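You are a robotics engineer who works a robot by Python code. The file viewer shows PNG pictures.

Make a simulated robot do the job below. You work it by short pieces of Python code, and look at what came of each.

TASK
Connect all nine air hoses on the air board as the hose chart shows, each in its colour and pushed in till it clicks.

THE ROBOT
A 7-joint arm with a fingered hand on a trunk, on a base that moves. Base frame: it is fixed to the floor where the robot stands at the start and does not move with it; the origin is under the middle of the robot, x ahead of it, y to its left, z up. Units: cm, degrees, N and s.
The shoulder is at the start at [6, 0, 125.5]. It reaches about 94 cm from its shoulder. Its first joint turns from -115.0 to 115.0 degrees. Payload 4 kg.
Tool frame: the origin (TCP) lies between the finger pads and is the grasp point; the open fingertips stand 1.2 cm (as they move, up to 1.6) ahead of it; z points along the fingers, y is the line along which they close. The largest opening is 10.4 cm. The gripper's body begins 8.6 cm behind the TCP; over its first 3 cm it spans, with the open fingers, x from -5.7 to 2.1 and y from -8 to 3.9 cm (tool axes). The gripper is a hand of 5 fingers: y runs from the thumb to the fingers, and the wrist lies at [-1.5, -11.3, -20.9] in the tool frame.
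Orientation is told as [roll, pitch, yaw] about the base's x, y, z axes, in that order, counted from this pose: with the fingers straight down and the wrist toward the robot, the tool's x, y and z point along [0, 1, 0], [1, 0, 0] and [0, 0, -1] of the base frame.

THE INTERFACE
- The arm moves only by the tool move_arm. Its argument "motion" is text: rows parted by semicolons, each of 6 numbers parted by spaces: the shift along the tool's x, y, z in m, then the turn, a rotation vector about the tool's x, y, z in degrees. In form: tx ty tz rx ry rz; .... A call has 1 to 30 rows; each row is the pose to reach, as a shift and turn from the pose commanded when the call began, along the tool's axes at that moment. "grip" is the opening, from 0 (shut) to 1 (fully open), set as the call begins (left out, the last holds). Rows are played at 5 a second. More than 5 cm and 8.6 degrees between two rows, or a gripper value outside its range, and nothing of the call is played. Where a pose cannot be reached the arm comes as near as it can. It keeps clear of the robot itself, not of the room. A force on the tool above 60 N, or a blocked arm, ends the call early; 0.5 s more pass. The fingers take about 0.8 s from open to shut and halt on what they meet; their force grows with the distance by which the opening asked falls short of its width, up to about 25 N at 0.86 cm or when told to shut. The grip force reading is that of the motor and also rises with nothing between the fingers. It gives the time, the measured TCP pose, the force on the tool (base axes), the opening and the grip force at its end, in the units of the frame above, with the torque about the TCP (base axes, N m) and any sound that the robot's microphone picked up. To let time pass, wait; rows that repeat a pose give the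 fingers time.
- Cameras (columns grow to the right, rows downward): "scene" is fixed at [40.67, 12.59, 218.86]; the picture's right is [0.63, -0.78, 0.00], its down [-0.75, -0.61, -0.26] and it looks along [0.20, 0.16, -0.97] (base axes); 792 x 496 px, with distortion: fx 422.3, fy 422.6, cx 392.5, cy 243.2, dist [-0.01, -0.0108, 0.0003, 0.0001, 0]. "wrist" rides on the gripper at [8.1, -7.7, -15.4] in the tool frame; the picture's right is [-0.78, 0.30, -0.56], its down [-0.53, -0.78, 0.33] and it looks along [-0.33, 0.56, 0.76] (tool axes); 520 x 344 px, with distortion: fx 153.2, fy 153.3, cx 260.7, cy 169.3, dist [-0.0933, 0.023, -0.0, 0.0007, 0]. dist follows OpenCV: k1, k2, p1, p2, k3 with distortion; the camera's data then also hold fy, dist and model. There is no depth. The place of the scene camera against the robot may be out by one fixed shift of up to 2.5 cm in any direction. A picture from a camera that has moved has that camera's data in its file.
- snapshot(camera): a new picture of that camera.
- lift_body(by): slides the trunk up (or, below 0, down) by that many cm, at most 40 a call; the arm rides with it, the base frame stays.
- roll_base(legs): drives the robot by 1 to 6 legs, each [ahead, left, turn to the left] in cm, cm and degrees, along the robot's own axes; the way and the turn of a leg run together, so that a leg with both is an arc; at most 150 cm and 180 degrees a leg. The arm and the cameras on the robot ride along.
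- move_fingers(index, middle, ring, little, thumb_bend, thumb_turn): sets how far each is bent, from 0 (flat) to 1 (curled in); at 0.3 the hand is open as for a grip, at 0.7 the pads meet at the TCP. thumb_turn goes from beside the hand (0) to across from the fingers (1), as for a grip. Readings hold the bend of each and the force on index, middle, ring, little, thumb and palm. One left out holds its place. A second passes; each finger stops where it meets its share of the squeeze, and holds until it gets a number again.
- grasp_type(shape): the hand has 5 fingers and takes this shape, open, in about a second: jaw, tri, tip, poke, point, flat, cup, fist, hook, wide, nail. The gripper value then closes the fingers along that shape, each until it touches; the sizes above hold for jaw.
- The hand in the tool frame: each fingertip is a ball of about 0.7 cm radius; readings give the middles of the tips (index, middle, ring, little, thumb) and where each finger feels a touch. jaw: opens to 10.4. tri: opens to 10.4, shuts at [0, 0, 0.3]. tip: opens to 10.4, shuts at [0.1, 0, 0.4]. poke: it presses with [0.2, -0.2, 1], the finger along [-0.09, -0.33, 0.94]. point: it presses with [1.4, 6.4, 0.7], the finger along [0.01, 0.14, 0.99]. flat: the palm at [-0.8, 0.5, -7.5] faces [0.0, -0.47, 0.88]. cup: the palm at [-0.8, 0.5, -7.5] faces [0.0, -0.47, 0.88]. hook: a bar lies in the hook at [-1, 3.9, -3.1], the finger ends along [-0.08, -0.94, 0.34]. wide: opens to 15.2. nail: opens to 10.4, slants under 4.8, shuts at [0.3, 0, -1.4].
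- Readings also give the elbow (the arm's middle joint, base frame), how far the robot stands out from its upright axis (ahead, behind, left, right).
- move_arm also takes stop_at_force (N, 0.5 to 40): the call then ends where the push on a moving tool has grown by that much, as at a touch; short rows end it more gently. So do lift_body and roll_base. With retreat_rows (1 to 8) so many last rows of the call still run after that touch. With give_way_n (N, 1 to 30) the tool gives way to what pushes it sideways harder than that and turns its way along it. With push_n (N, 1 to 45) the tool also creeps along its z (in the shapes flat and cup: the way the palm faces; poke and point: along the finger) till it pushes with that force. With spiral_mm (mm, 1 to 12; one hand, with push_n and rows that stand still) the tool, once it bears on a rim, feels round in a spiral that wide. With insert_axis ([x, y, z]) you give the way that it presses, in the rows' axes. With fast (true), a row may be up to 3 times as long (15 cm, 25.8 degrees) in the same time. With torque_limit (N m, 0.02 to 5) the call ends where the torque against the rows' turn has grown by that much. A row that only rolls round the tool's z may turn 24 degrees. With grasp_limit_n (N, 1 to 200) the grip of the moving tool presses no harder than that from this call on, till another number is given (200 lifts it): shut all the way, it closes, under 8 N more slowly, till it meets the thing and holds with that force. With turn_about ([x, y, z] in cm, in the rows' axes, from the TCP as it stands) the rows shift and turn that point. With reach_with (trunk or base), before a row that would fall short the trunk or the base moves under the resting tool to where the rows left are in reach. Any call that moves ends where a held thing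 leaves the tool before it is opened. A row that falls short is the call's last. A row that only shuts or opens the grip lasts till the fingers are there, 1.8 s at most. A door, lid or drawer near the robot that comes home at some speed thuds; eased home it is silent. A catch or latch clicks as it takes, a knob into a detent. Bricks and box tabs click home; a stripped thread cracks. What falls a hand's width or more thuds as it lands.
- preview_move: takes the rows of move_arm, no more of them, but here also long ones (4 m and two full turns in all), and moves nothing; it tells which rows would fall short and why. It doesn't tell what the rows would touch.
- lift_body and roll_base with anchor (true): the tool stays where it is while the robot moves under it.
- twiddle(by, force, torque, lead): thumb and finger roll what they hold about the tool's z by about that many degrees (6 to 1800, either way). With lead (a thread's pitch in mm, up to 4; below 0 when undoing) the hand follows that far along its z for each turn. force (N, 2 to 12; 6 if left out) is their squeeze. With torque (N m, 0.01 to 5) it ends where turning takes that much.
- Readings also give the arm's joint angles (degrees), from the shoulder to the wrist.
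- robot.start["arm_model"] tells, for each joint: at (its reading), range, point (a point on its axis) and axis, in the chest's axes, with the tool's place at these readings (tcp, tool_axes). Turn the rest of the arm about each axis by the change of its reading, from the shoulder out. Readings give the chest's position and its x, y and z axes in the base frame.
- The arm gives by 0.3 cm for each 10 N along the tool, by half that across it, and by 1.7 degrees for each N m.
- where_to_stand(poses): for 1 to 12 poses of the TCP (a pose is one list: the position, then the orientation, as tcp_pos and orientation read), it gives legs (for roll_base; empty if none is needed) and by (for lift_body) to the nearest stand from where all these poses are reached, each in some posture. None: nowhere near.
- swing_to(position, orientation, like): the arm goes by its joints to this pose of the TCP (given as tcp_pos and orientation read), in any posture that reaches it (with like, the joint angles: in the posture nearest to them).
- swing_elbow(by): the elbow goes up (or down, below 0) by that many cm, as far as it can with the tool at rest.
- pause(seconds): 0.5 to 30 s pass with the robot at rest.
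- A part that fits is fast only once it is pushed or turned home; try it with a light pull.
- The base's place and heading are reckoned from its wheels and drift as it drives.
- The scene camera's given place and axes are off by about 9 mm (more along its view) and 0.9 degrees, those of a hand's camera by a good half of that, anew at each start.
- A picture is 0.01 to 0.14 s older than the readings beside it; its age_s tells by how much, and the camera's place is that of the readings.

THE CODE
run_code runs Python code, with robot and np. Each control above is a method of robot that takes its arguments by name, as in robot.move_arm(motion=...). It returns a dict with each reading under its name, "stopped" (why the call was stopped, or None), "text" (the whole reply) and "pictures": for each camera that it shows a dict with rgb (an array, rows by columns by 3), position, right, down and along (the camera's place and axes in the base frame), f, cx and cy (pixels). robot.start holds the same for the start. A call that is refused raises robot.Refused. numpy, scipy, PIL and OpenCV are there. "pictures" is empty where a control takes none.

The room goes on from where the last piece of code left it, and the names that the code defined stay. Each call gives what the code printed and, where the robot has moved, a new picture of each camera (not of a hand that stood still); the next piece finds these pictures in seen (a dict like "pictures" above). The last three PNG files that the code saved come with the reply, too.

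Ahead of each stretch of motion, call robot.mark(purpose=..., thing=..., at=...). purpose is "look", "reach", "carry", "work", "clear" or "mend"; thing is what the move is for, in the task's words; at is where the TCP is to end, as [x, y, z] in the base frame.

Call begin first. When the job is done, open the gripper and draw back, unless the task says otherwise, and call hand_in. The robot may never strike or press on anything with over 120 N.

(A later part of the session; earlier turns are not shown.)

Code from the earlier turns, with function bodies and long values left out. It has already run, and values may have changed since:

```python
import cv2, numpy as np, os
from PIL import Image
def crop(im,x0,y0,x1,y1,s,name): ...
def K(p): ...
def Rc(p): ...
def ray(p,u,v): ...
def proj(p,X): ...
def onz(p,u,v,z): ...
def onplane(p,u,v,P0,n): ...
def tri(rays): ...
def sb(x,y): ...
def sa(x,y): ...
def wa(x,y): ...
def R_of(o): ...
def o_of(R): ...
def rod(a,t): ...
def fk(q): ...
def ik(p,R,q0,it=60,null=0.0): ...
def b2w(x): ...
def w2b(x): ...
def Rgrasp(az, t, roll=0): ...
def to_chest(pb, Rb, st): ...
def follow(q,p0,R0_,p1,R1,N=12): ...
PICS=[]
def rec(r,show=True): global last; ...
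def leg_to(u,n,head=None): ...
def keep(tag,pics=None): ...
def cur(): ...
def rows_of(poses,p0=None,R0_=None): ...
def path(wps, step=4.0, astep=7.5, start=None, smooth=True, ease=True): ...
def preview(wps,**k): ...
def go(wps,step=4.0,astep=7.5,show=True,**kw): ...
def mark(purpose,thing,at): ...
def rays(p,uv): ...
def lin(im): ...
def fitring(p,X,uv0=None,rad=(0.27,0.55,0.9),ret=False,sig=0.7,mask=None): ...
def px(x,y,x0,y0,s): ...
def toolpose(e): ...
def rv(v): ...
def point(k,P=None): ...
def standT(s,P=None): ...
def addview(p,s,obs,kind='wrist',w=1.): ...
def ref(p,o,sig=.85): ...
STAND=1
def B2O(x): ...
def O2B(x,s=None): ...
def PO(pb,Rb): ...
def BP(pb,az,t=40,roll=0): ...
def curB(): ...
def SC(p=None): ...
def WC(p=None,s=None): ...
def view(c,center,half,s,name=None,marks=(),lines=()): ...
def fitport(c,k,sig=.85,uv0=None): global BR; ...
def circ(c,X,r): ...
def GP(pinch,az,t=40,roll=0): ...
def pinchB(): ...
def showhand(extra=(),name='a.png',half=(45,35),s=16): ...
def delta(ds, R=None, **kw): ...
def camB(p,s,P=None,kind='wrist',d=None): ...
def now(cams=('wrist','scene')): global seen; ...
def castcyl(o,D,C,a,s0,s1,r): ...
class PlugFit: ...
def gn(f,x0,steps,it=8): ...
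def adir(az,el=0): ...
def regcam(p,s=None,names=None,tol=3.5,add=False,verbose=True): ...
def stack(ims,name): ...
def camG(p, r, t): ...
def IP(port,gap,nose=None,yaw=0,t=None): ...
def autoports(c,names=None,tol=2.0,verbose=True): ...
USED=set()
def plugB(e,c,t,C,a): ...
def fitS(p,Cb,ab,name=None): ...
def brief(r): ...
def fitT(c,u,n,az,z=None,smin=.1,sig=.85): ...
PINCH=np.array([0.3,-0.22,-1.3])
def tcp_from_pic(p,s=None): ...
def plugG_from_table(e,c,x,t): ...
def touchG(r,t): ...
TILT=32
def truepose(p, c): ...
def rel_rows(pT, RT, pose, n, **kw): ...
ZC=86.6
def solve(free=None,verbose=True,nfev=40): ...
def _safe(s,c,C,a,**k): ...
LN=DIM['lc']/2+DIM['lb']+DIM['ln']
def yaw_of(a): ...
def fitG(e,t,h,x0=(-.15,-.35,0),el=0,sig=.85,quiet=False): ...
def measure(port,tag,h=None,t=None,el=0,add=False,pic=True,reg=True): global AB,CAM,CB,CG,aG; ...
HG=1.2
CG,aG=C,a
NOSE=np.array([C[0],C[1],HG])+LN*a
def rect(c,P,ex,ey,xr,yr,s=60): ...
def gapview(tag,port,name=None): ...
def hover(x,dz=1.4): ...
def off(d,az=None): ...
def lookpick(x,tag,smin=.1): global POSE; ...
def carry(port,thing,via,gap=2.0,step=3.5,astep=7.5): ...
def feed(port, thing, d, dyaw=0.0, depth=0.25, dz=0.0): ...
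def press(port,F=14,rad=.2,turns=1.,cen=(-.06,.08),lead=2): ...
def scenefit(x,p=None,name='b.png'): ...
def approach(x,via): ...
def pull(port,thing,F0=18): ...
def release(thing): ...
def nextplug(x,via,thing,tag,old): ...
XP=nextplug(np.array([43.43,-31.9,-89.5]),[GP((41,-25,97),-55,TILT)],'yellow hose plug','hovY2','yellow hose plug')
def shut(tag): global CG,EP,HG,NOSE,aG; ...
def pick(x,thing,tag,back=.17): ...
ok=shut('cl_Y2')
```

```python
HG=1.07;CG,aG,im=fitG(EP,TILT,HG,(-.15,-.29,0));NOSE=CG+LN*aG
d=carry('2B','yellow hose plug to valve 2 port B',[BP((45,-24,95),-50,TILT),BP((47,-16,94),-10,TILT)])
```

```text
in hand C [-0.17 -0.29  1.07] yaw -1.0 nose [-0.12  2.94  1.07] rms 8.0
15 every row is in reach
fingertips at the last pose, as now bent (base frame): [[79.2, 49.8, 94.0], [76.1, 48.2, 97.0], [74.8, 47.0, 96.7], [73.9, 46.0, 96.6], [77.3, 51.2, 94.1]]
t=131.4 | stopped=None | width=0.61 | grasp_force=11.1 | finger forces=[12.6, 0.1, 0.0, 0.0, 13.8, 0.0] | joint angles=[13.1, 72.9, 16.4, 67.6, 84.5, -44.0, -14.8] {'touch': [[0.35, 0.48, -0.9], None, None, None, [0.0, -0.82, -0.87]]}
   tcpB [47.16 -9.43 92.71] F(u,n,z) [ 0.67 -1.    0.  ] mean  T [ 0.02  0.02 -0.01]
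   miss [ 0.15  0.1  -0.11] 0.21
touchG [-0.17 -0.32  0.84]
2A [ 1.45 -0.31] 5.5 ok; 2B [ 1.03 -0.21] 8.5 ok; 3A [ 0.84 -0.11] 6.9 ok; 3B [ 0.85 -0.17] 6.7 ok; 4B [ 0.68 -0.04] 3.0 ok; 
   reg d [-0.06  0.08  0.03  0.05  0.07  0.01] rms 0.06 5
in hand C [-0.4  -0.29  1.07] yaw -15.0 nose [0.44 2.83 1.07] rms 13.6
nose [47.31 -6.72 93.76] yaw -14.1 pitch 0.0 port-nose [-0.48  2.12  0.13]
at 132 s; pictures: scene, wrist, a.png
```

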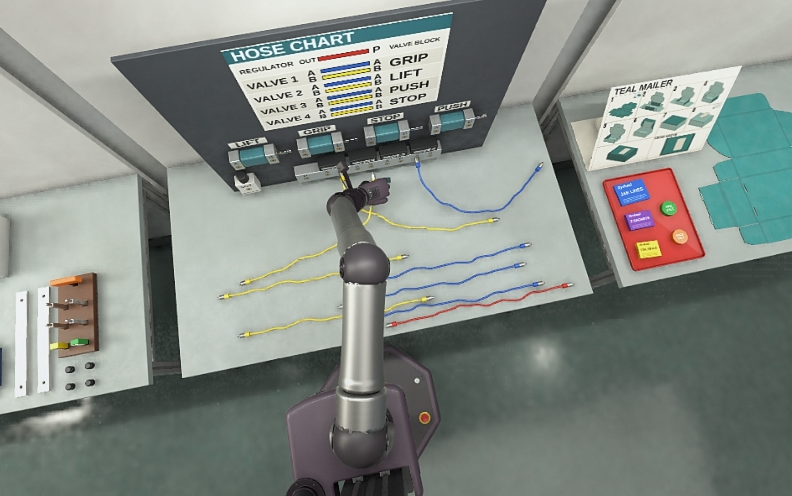

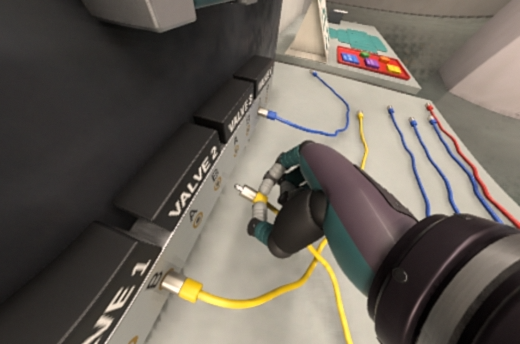

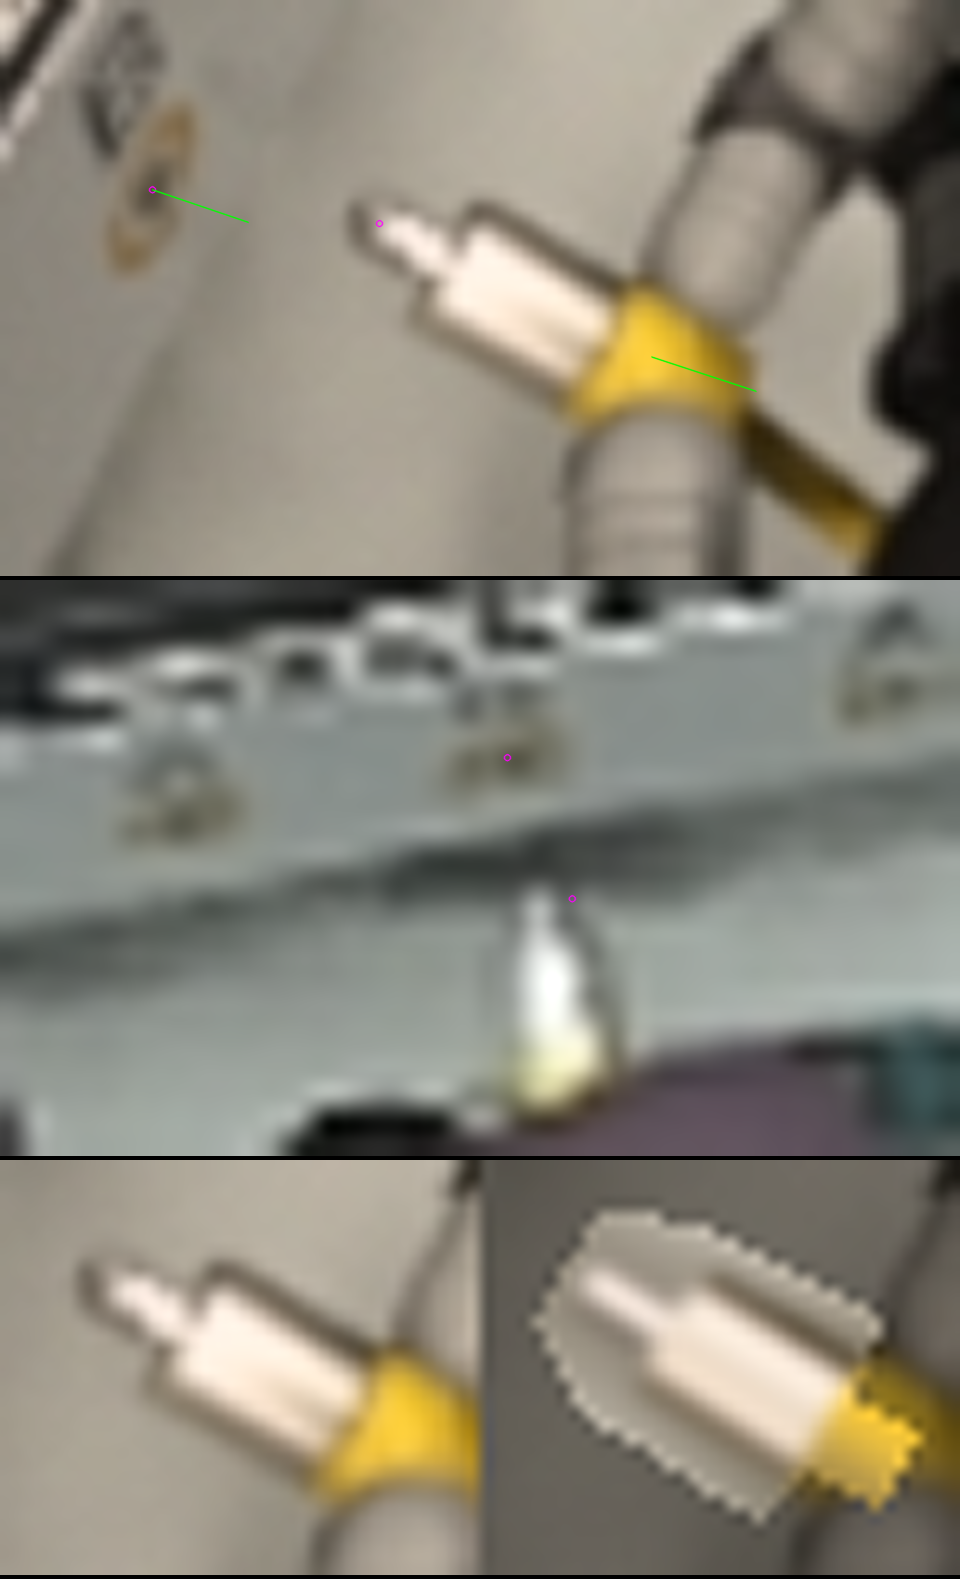

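```python
def topview(p=None,z=None,ur=(-22,110),nr=(-60,2),s=12,name='a.png',marks=()):
    cs=SC(p);z=ZC-.3 if z is None else z
    im=rect(cs,np.array([0,0,z]),np.array([1.,0,0]),np.array([0,1.,0]),ur,nr,s).copy()
    st=10 if s<20 else 5
    for u in range(int(np.ceil(ur[0]/st)*st),int(ur[1]),st):
        x=int((u-ur[0])*s);cv2.putText(im,str(u),(x-8,12),0,.45,(255,0,255),1)
        for n in range(int(np.ceil(nr[0]/st)*st),int(nr[1]),st): cv2.drawMarker(im,(x,int((nr[1]-n)*s)),(255,0,255),cv2.MARKER_CROSS,7,1)
    for n in range(int(np.ceil(nr[0]/st)*st),int(nr[1]),st): cv2.putText(im,str(n),(0,int((nr[1]-n)*s)+4),0,.45,(255,0,255),1)
    for m in marks: cv2.circle(im,(int((m[0]-ur[0])*s),int((nr[1]-m[1])*s)),4,(0,160,0),1)
    if name: Image.fromarray(im).save(name)
    return im
topview();
```

```text
at 132 s; pictures: a.png
```

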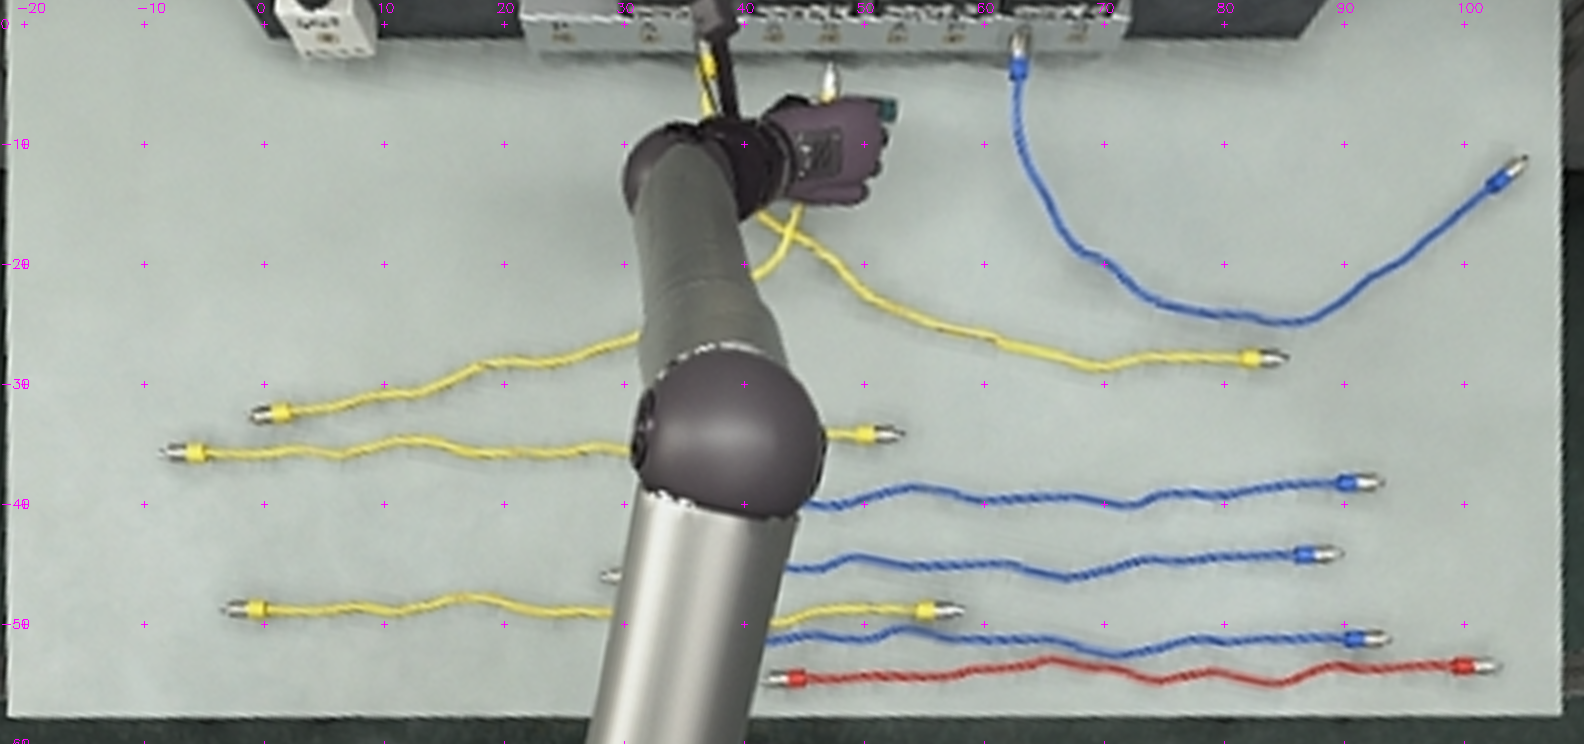

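```python
T=BP((56,-15.5,85.95),-45,TILT)
mark('mend','yellow hose plug',T[0])
r=go([BP((50,-13,92),-15,TILT),BP((55.5,-15.5,88.5),-43,TILT),T],step=2.5,astep=7,grasp_limit_n=15)
r=delta([(0,0,0),(0,0,0),(0,0,.25),(0,0,.5)],grip=0.25)
now();keep('laidY2');c=regcam(seen['wrist'],tol=5);view(c,(255,200),(45,30),16,'a.png');print(pinchB())
```

```text
t=134.2 | stopped=None | width=0.67 | grasp_force=7.1 | finger forces=[6.4, 0.0, 0.0, 0.0, 6.5, 0.0] | joint angles=[13.3, 91.2, 19.6, 39.3, 106.1, -72.9, -8.0] {'touch': [[0.32, 0.61, -0.95], None, None, None, [0.03, -0.62, -0.85]]}
   tcpB [ 55.98 -15.59  85.99] F(u,n,z) [ 0.28 -0.67  0.4 ] mean  T [0.04 0.02 0.01]
   miss [-0.02 -0.09  0.04] 0.21
t=136.2 | stopped=None | width=2.67 | grasp_force=0.1 | finger forces=[0.0, 0.1, 0.1, 0.1, 0.1, 0.0] | joint angles=[13.4, 90.5, 19.7, 39.9, 106.1, -73.0, -8.0] {}
   tcpB [ 55.93 -15.52  86.41] F(u,n,z) [0.37 0.17 0.  ] mean  T [-0.02  0.01 -0.01]
3B [ 1.38 -2.91] 8.7 ok; 4B [ 0.93 -1.72] 5.9 ok; 
   reg d [-0.11  0.1  -0.05  0.02  0.08  0.04] rms 0.01 2
a.png origin 210 170 scale 16
[ 55.46 -15.67  87.67]
at 136 s; pictures: scene, wrist, a.png
```

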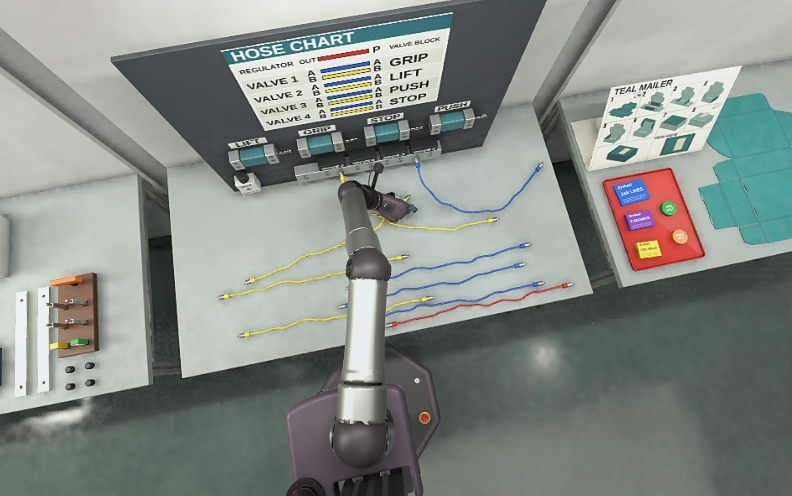

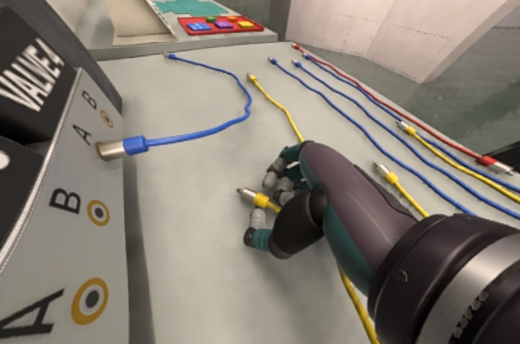

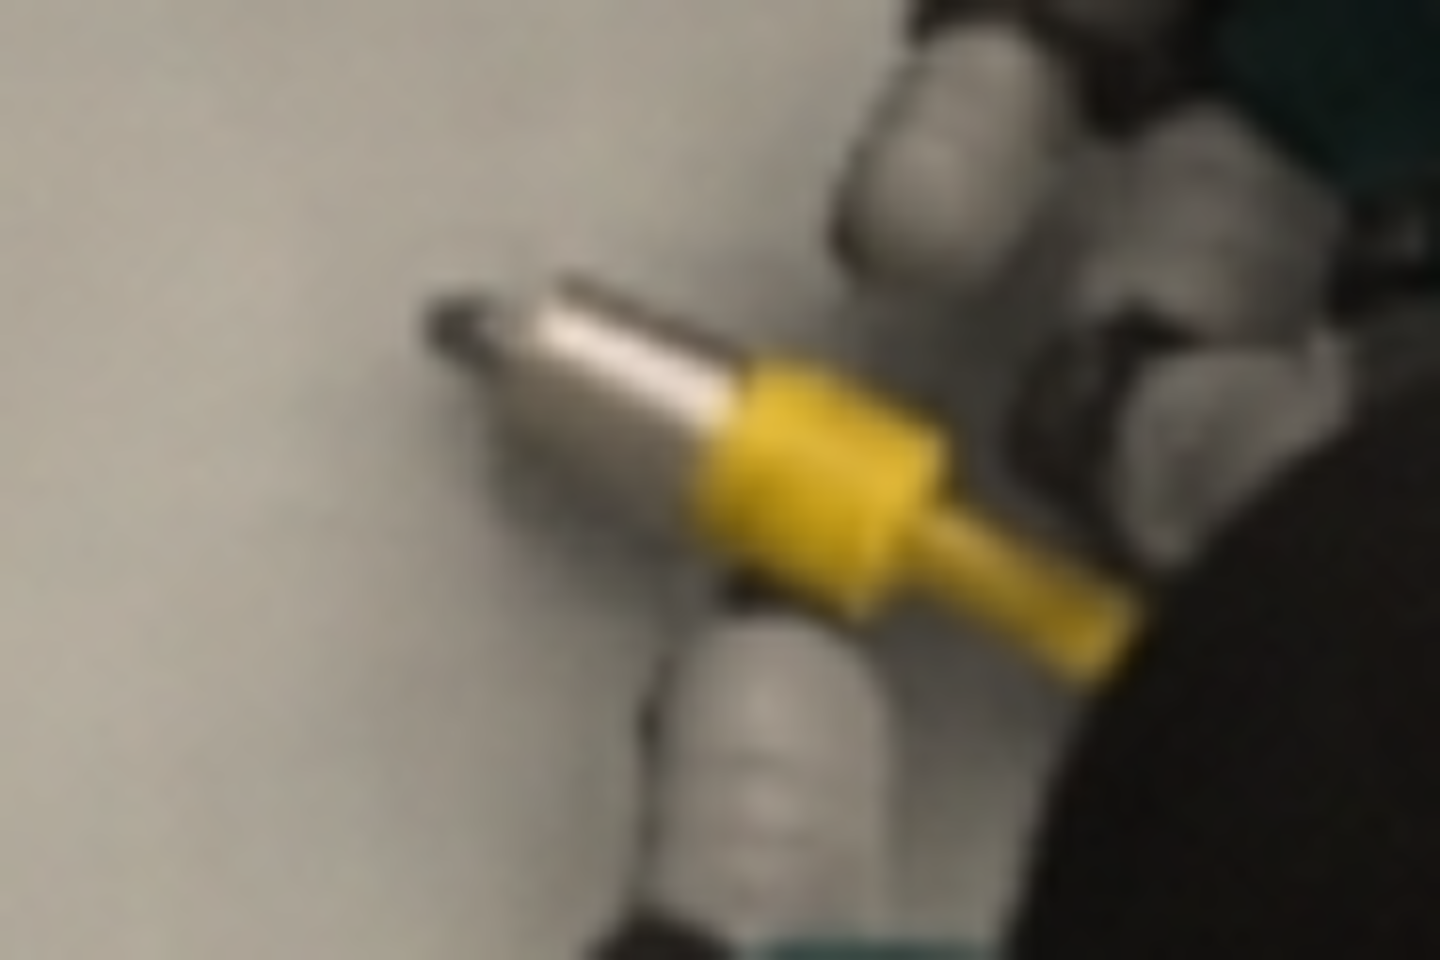

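```python
A_=onz(c,*px(425,315,210,170,16),ZC);B_=onz(c,*px(820,485,210,170,16),ZC);print(A_,B_,yaw_of(A_-B_))
XP=lookpick(np.array([B_[0],B_[1],yaw_of(A_-B_)]),'hovY2b')
```

```text
[ 58.05 -13.83  86.6 ] [ 55.58 -15.85  86.6 ] -50.81108243267105
on table [ 55.55 -15.76 -53.45] rms 8.3
pinch [ 55.3  -15.72  87.58]
at 136 s; pictures: a.png
```

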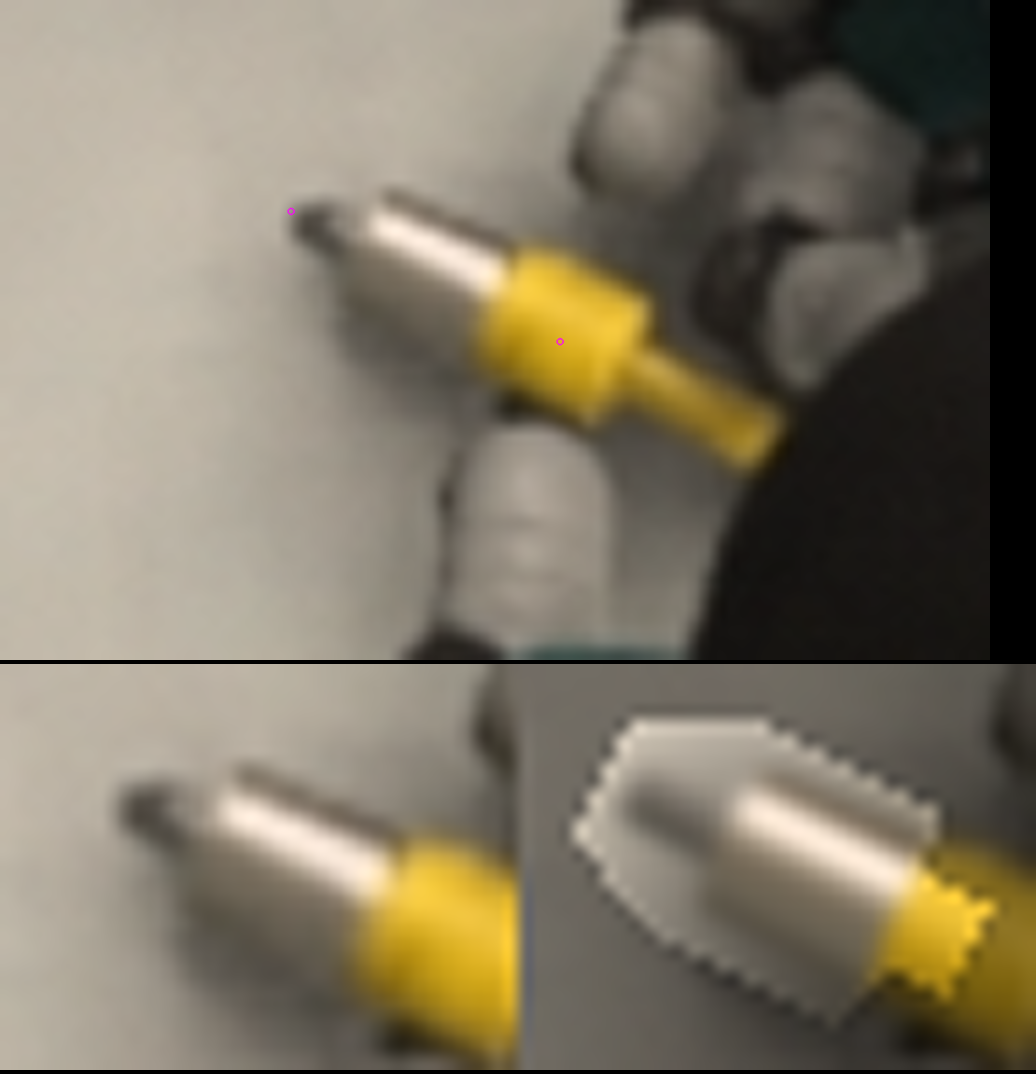

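```python
c=regcam(seen['wrist'],tol=5,verbose=False);ims=[]
F=PlugFit(c,np.array([XP[0],XP[1],ZC]),adir(XP[2]),smin=-1.2,pad=.15)
for el in (5,0,-5,-10,-15):
    z=ZC+2.26*np.sin(np.radians(max(0,-el)))+.68*np.sin(np.radians(max(0,el)))
    o=c['position'];C=o+(np.array([XP[0],XP[1],ZC])-o)*(z-o[2])/(ZC-o[2])
    x,r,sd=gn(lambda x:F.res(np.array([x[0],x[1],z]),adir(x[2],el)),[C[0],C[1],XP[2]+el*.45],[.03,.03,1],it=8);print(el,x,np.sqrt((r**2).mean()).round(2))
    ims.append(F.show(np.array([x[0],x[1],z]),adir(x[2],el),9))
stack(ims[1::2],'a.png');topview(ur=(30,70),nr=(-30,0),s=30,name='b.png');
```

```text
5 [ 55.59 -15.81 -52.24] 10.23
0 [ 55.62 -15.82 -53.85] 9.18
-5 [ 55.53 -15.78 -55.84] 8.82
-10 [ 55.45 -15.73 -57.71] 9.29
-15 [ 55.39 -15.65 -58.97] 10.65
at 136 s; pictures: a.png, b.png
```

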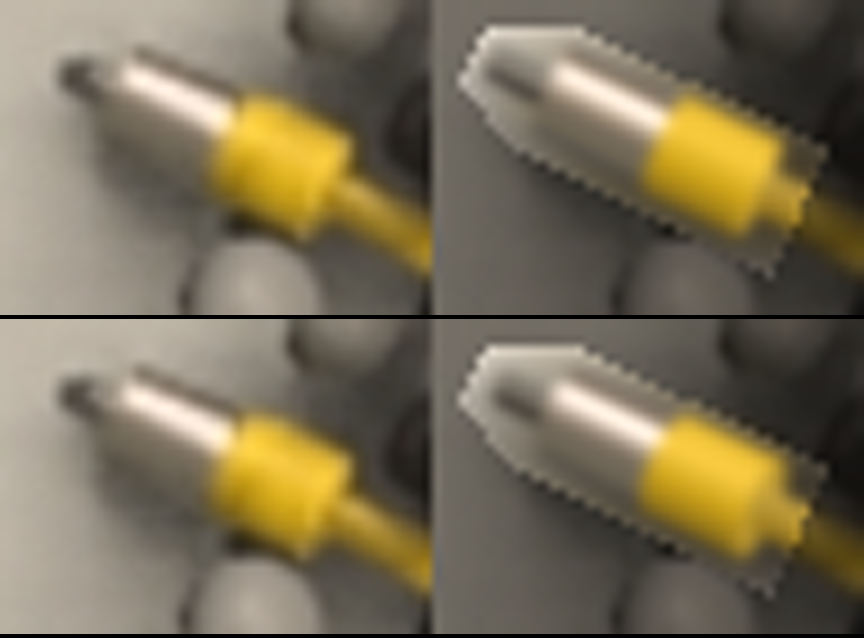

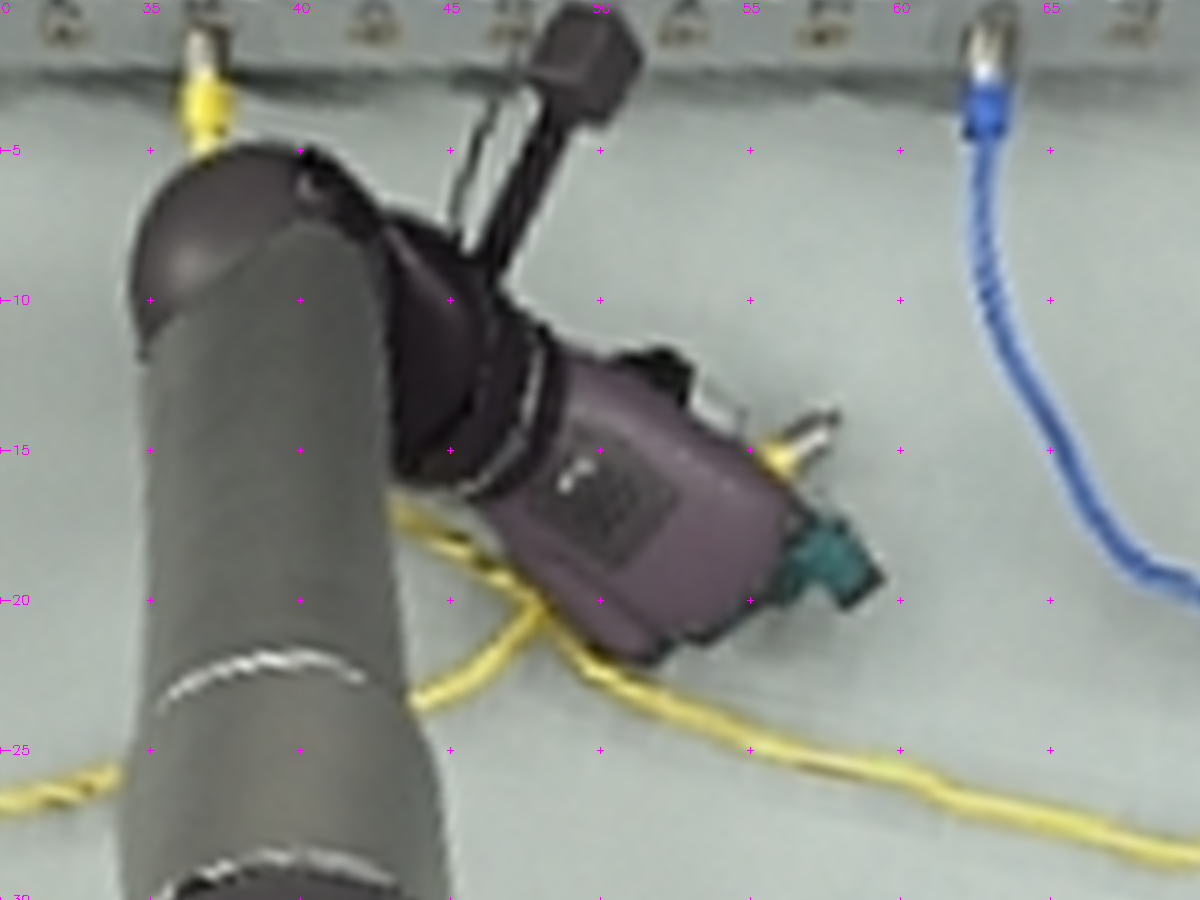

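```python
E={e['tag']:e for e in PICS}
def fitG4(e,t,h,x0,sig=.85,smin=.1):
    c=camG(e['pics']['wrist'],e['r'],t);x=np.array(x0,float)
    for it in range(2):
        F=PlugFit(c,np.array([x[0],x[1],h]),adir(x[2],x[3]),sig=sig,pad=.3,smin=smin)
        x,r,sd=gn(lambda x:F.res(np.array([x[0],x[1],h]),adir(x[2],x[3])),x,[.03,.03,1,2],it=7)
    return x,sd,np.sqrt((r**2).mean())
for k,h,x0 in [('naillift',1.2,(-.25,-.44,0,0)),('pre4A',1.2,(-.25,-.45,0,0)),('closed3',1.2,(-.17,-.29,1,0)),('lift3',1.2,(-.17,-.29,2,0)),('pre4Ab',1.2,(-.22,-.3,2,0)),('pull4Ab',1.2,(-.1,-.85,2,0)),('cl_Y1',1.13,(-.25,-.3,0,0)),('pre1B',1.13,(-.16,-.29,2,0)),('pull1B',1.13,(-.3,-.35,1,0)),('cl_Y2',1.07,(-.17,-.29,-1,0)),('pre2B',.85,(-.25,-.29,-10,10))]:
    x,sd,rms=fitG4(E[k],32,h,x0);print(k,x,sd,round(rms,1))
```

```text
naillift [-0.17 -0.46 -0.93 -1.22] [0.   0.   0.15 0.29] 7.7
pre4A [-0.21 -0.43 -0.02 -0.7 ] [0.01 0.   0.23 0.46] 9.1
closed3 [-0.18 -0.31 -0.61 -3.47] [0.01 0.   0.19 0.33] 7.2
lift3 [-0.16 -0.28  1.39 -2.51] [0.   0.   0.15 0.27] 6.7
pre4Ab [-0.21 -0.29  2.5   0.26] [0.01 0.   0.2  0.39] 7.7
pull4Ab [-0.25 -1.01 -5.68 -9.34] [0.01 0.   0.34 0.53] 15.7
cl_Y1 [-0.27 -0.31 -1.46 -4.04] [0.   0.   0.16 0.32] 6.8
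pre1B [-0.17 -0.29  2.52  1.57] [0.01 0.   0.25 0.47] 9.7
pull1B [ -0.2   -0.39  -3.54 -10.07] [0.01 0.   0.35 0.61] 12.9
cl_Y2 [-0.15 -0.32 -2.39 -4.34] [0.01 0.   0.24 0.48] 8.3
pre2B [ -0.27  -0.25 -17.77  -7.59] [0.01 0.   0.28 0.41] 12.1
at 136 s; pictures: none, as the robot has not moved
```

```python
XP=np.array([55.58,-15.8,-53.5])
if pick(XP,'yellow hose plug','cl_Y2b'):
    d=carry('2B','yellow hose plug to valve 2 port B',[BP((50,-15,93.5),-22,TILT)])
```

```text
corr [ 0.17 -0.25 -0.81  0.03 -0.1  -8.79]
t=137.6 | stopped=None | width=2.72 | grasp_force=0.1 | finger forces=[0.5, 0.0, 0.0, 0.1, 3.1, 0.1] | joint angles=[11.0, 98.2, 21.7, 24.1, 109.7, -81.3, -10.3] {'touch': [[-0.33, 2.37, -0.81], None, None, None, [-0.15, -2.27, -0.76]]}
   tcpB [ 56.12 -15.71  85.55] F(u,n,z) [-0.81 -0.27  4.1 ] mean [-0.44 -1.02  5.83] T [0.02 0.09 0.04]
t=139.0 | stopped=None | width=0.88 | grasp_force=7.4 | finger forces=[5.6, 0.0, 0.0, 0.0, 7.3, 0.0] | joint angles=[11.1, 98.1, 21.7, 24.4, 109.7, -81.3, -10.1] {'touch': [[0.31, 0.6, -1.15], None, None, None, [0.08, -1.0, -1.25]]}
   tcpB [ 56.16 -15.72  85.55] F(u,n,z) [0.53 0.94 3.4 ] mean [-0.39  0.3   3.2 ] T [0.01 0.06 0.03]
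touchG [-0.2  -0.47  1.12] [0.26, 1.02, -1.43] [0.3, -1.37, -1.48]
h 1.049999999999983 1.0704959859565846
in hand C [-0.07 -0.31  1.07] yaw -3.8 nose [0.15 2.92 1.07] rms 9.0
10 every row is in reach
fingertips at the last pose, as now bent (base frame): [[78.9, 49.9, 94.0], [76.1, 48.4, 96.4], [74.8, 47.0, 96.2], [74.0, 46.1, 96.1], [76.9, 51.3, 94.1]]
t=141.6 | stopped=None | width=0.54 | grasp_force=11.5 | finger forces=[12.3, 0.0, 0.0, 0.1, 12.2, 0.1] | joint angles=[14.7, 72.3, 17.7, 69.7, 80.5, -42.3, -13.6] {'touch': [[0.42, 0.44, -1.22], None, None, None, [0.29, -0.78, -1.35]]}
   tcpB [46.72 -9.74 92.62] F(u,n,z) [-0.33  0.25 -0.3 ] mean  T [ 0.04 -0.   -0.02]
   miss [-0.15 -0.22 -0.2 ] 0.45
touchG [-0.17 -0.38  1.28]
2A [ 0.77 -0.31] 5.1 ok; 2B [ 0.44 -0.53] 9.2 REJ; 3A [ 0.35 -0.5 ] 6.3 ok; 3B [ 0.05 -0.44] 6.7 ok; 4B [-0.06 -0.47] 5.2 ok; 
   reg d [-0.06  0.06 -0.02  0.03  0.1  -0.22] rms 0.06 4
in hand C [-0.18 -0.22  1.07] yaw -0.2 nose [-0.17  3.01  1.07] rms 10.3
nose [46.29 -6.78 93.66] yaw 3.2 pitch 0.3 port-nose [0.54 2.18 0.23]
at 142 s; pictures: scene, wrist, b.png, a.png
```

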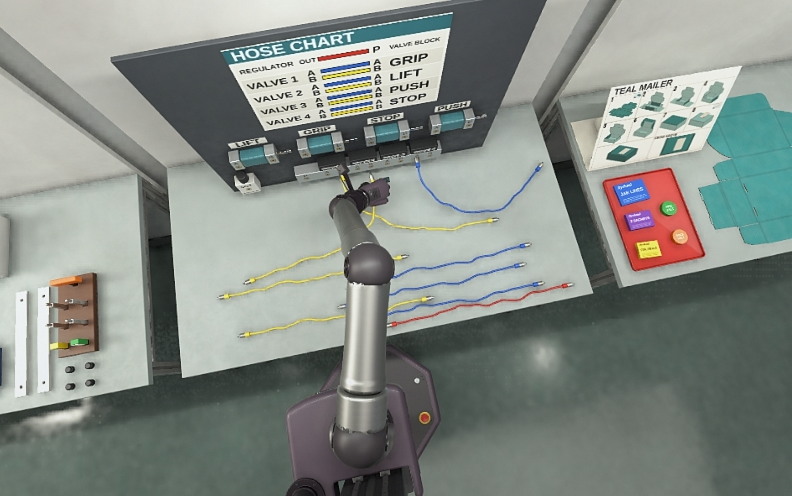

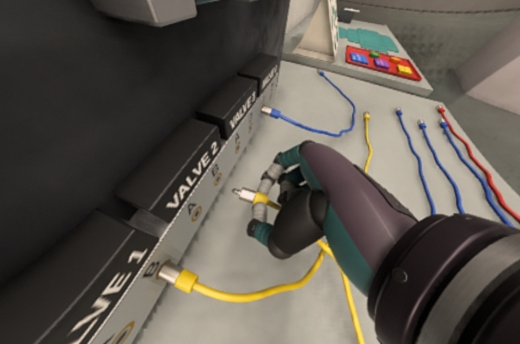

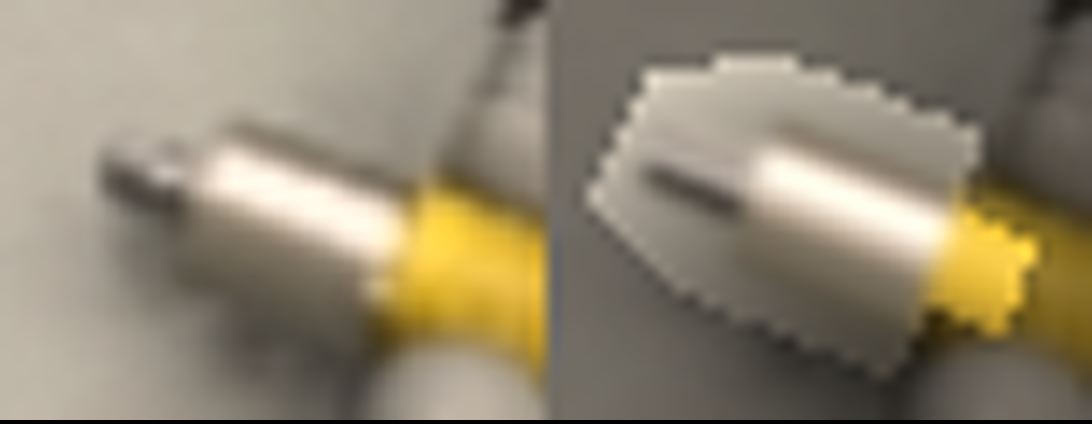

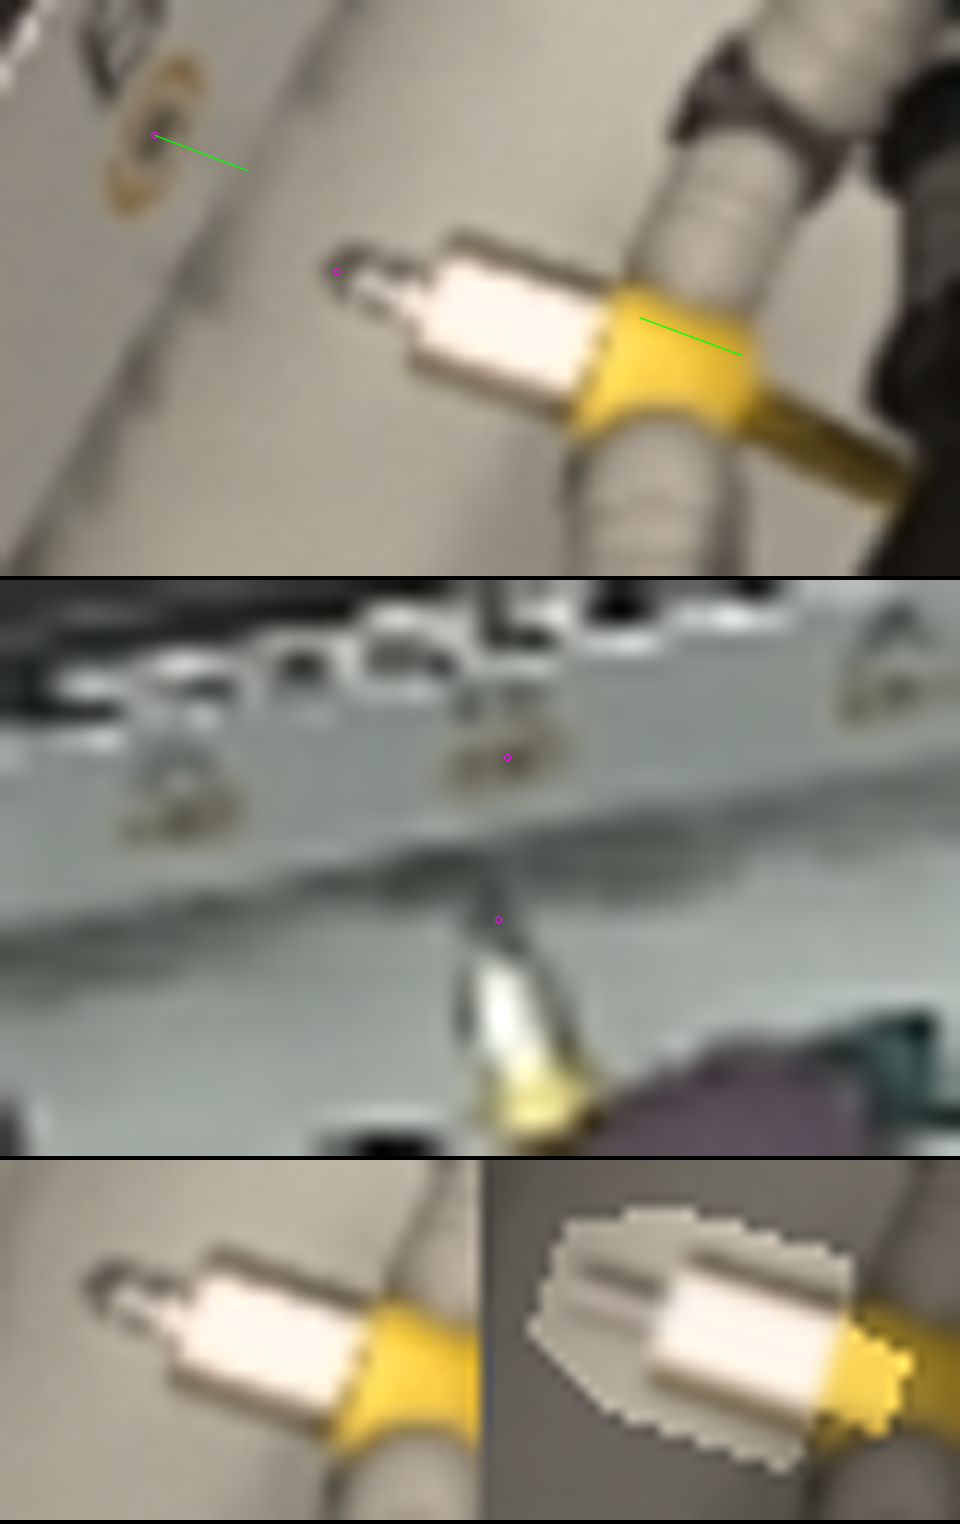

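```python
def carry(port,thing,via,gap=2.0,step=3.5,astep=7.5,yaw=None,pre=None):
    global HG,NOSE,CG,aG
    if yaw is None: yaw=-float(np.clip(yaw_of(aG),-2,2))*.5
    NOSE=np.array([-.18,CG[1],1.18])+LN*adir(-yaw);T=IP(port,gap,yaw=yaw)
    wps=(pre or [off((0,0,3))])+via+[IP(port,gap+3.5,yaw=yaw),T]
    pr=preview(wps,step=step,astep=astep)
    if 'every row is in reach' not in pr['text']: return None
    mark('carry',thing,T[0]);r=go(wps,step=step,astep=astep,grasp_limit_n=25)
    if r.get('touch') and r['touch'][0] is not None and r['touch'][4] is not None:
        tg=touchG(r,TILT);print('touchG',tg);HG=.5*(HG+.03)+.5*(tg[2]-.03)
    return measure(port,'pre'+port,add=True)
def seat(port,thing,d,dyaw=None,F=18):
    if dyaw is None: dyaw=-.8*yaw_of(AB)
    r=feed(port,thing,d,dyaw=dyaw)
    r=press(port,F=F,rad=.25,turns=1,cen=(-.03,.05),lead=2)
    if r.get('heard'):
        f=pull(port,thing,F);print('PULL',f);return f>2
    print('NO SNAP');return False
HG=1.18;d=measure('2B','pre2Bb',pic=False)
ok=seat('2B','yellow hose plug in valve 2 port B',d)
```

```text
2A [ 0.78 -0.32] 5.1 ok; 2B [ 0.45 -0.54] 9.3 REJ; 3A [ 0.35 -0.5 ] 6.3 ok; 3B [ 0.06 -0.45] 6.6 ok; 4B [-0.06 -0.64] 5.2 ok; 
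   reg d [-0.04  0.06 -0.01  0.03  0.16 -0.22] rms 0.05 4
in hand C [-0.24 -0.24  1.18] yaw -0.0 nose [-0.24  2.99  1.18] rms 10.3
nose [46.22 -6.8  93.77] yaw 3.4 pitch 0.3 port-nose [0.61 2.2  0.12]
t=143.4 | stopped=None | width=0.55 | grasp_force=24.0 | finger forces=[17.8, 0.0, 0.1, 0.0, 16.7, 0.0] | joint angles=[14.0, 76.1, 19.6, 60.8, 86.1, -45.3, -20.4] {'touch': [[0.5, 0.46, -1.12], None, None, None, [0.3, -0.76, -1.27]]}
   tcpB [47.24 -7.21 92.65] F(u,n,z) [ 0.81 -3.71 -1.3 ] mean  T [ 0.02  0.04 -0.07]
t=146.0 | stopped=None | width=0.6 | grasp_force=24.7 | finger forces=[26.2, 0.1, 0.0, 0.0, 25.9, 0.0] | joint angles=[13.8, 77.5, 20.2, 57.9, 87.3, -45.8, -22.7] {'touch': [[0.44, 0.46, -1.16], None, None, None, [0.21, -0.79, -1.27]]}
   tcpB [47.47 -6.65 92.58] F(u,n,z) [  1.17 -17.55   0.3 ] mean  T [ 0.15  0.05 -0.07]
[0.26, 0.87, -1.28] [-0.01, -1.28, -1.58]
NO SNAP
at 146 s; pictures: scene, wrist, a.png
```

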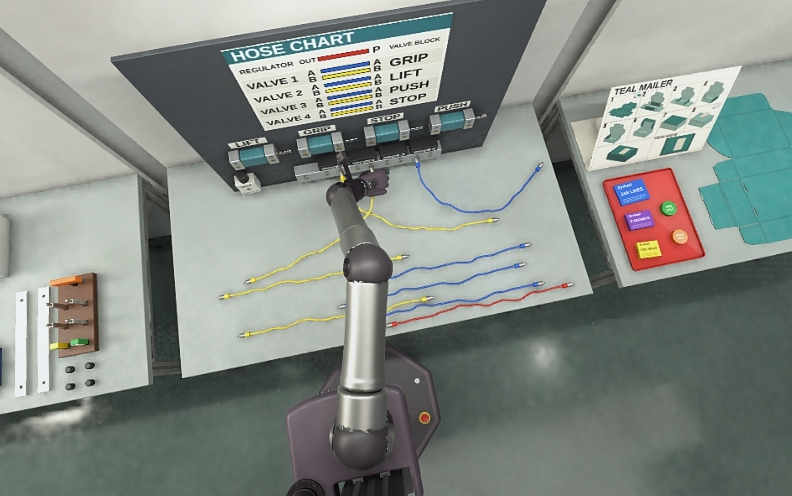

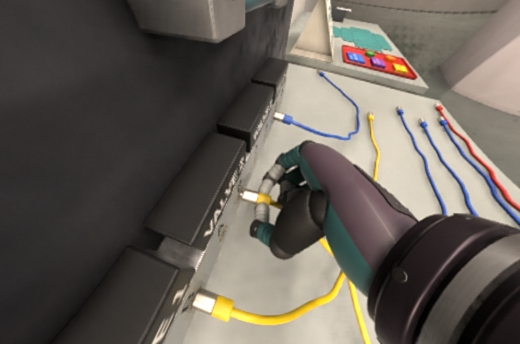

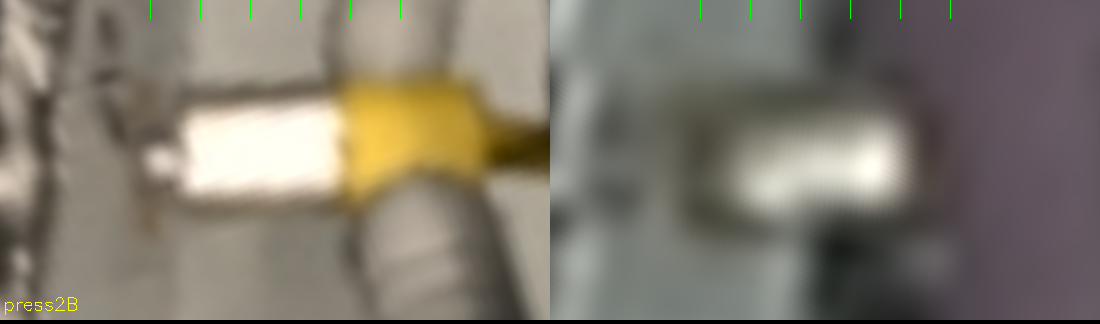

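```python
r=press('2B',F=18,rad=.22,turns=1,cen=(-.33,.17),lead=2)
if r.get('heard'): print('PULL',pull('2B','yellow hose plug'))
```

```text
t=148.4 | stopped=None | width=0.66 | grasp_force=25.0 | finger forces=[27.6, 0.0, 0.0, 0.0, 24.5, 0.0] | joint angles=[13.5, 77.9, 20.7, 56.6, 87.9, -46.4, -23.9] {'touch': [[0.48, 0.58, -1.0], None, None, None, [0.17, -0.81, -1.3]], 'heard': 'snap'}
   tcpB [47.18 -6.14 92.83] F(u,n,z) [  1.45 -16.3   -0.6 ] mean  T [ 0.15  0.07 -0.1 ]
[0.33, 0.94, -1.29] [0.13, -1.19, -1.62]
t=149.6 | stopped=None | width=0.54 | grasp_force=25.0 | finger forces=[24.7, 0.0, 0.0, 0.0, 20.6, 0.1] | joint angles=[13.7, 76.8, 20.2, 58.9, 86.8, -45.9, -22.0] {'touch': [[0.5, 0.62, -0.99], None, None, None, [0.21, -0.75, -1.39]]}
   tcpB [47.01 -6.42 92.72] F(u,n,z) [ 3.02  6.29 -1.8 ] mean  T [-0.11  0.03 -0.04]
PULL 6.288645913736886
at 150 s; pictures: scene, wrist, a.png, c.png
```

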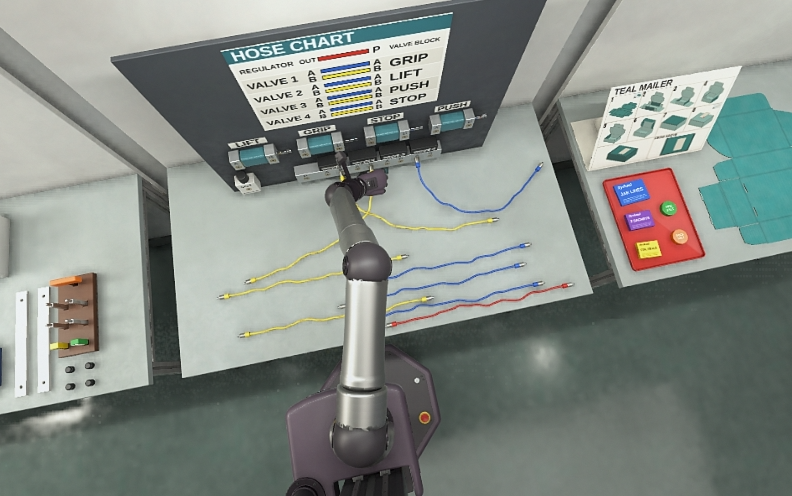

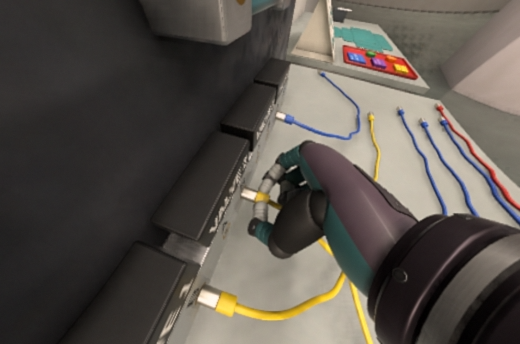

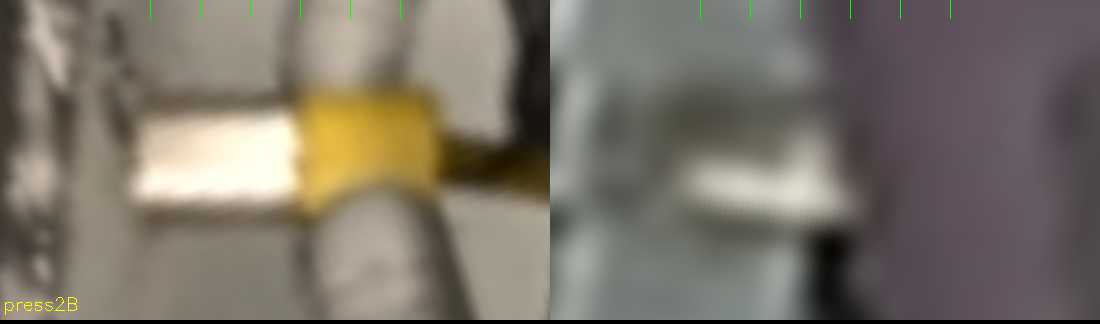

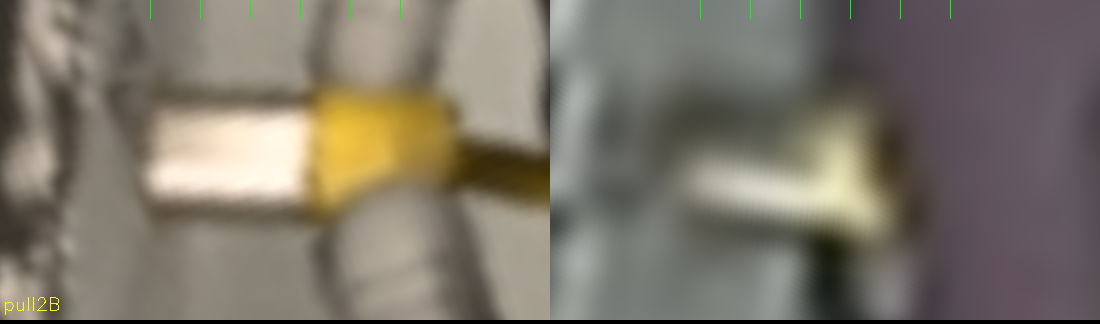

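```python
import inspect
topview(name='a.png');
print(curB()[0],pinchB(),PINCH,NOSE,TILT)
```

```text
[47.01 -6.42 92.72] [46.8  -6.86 93.98] [ 0.3  -0.22 -1.3 ] [0.15 2.92 1.07] 32
at 150 s; pictures: a.png
```

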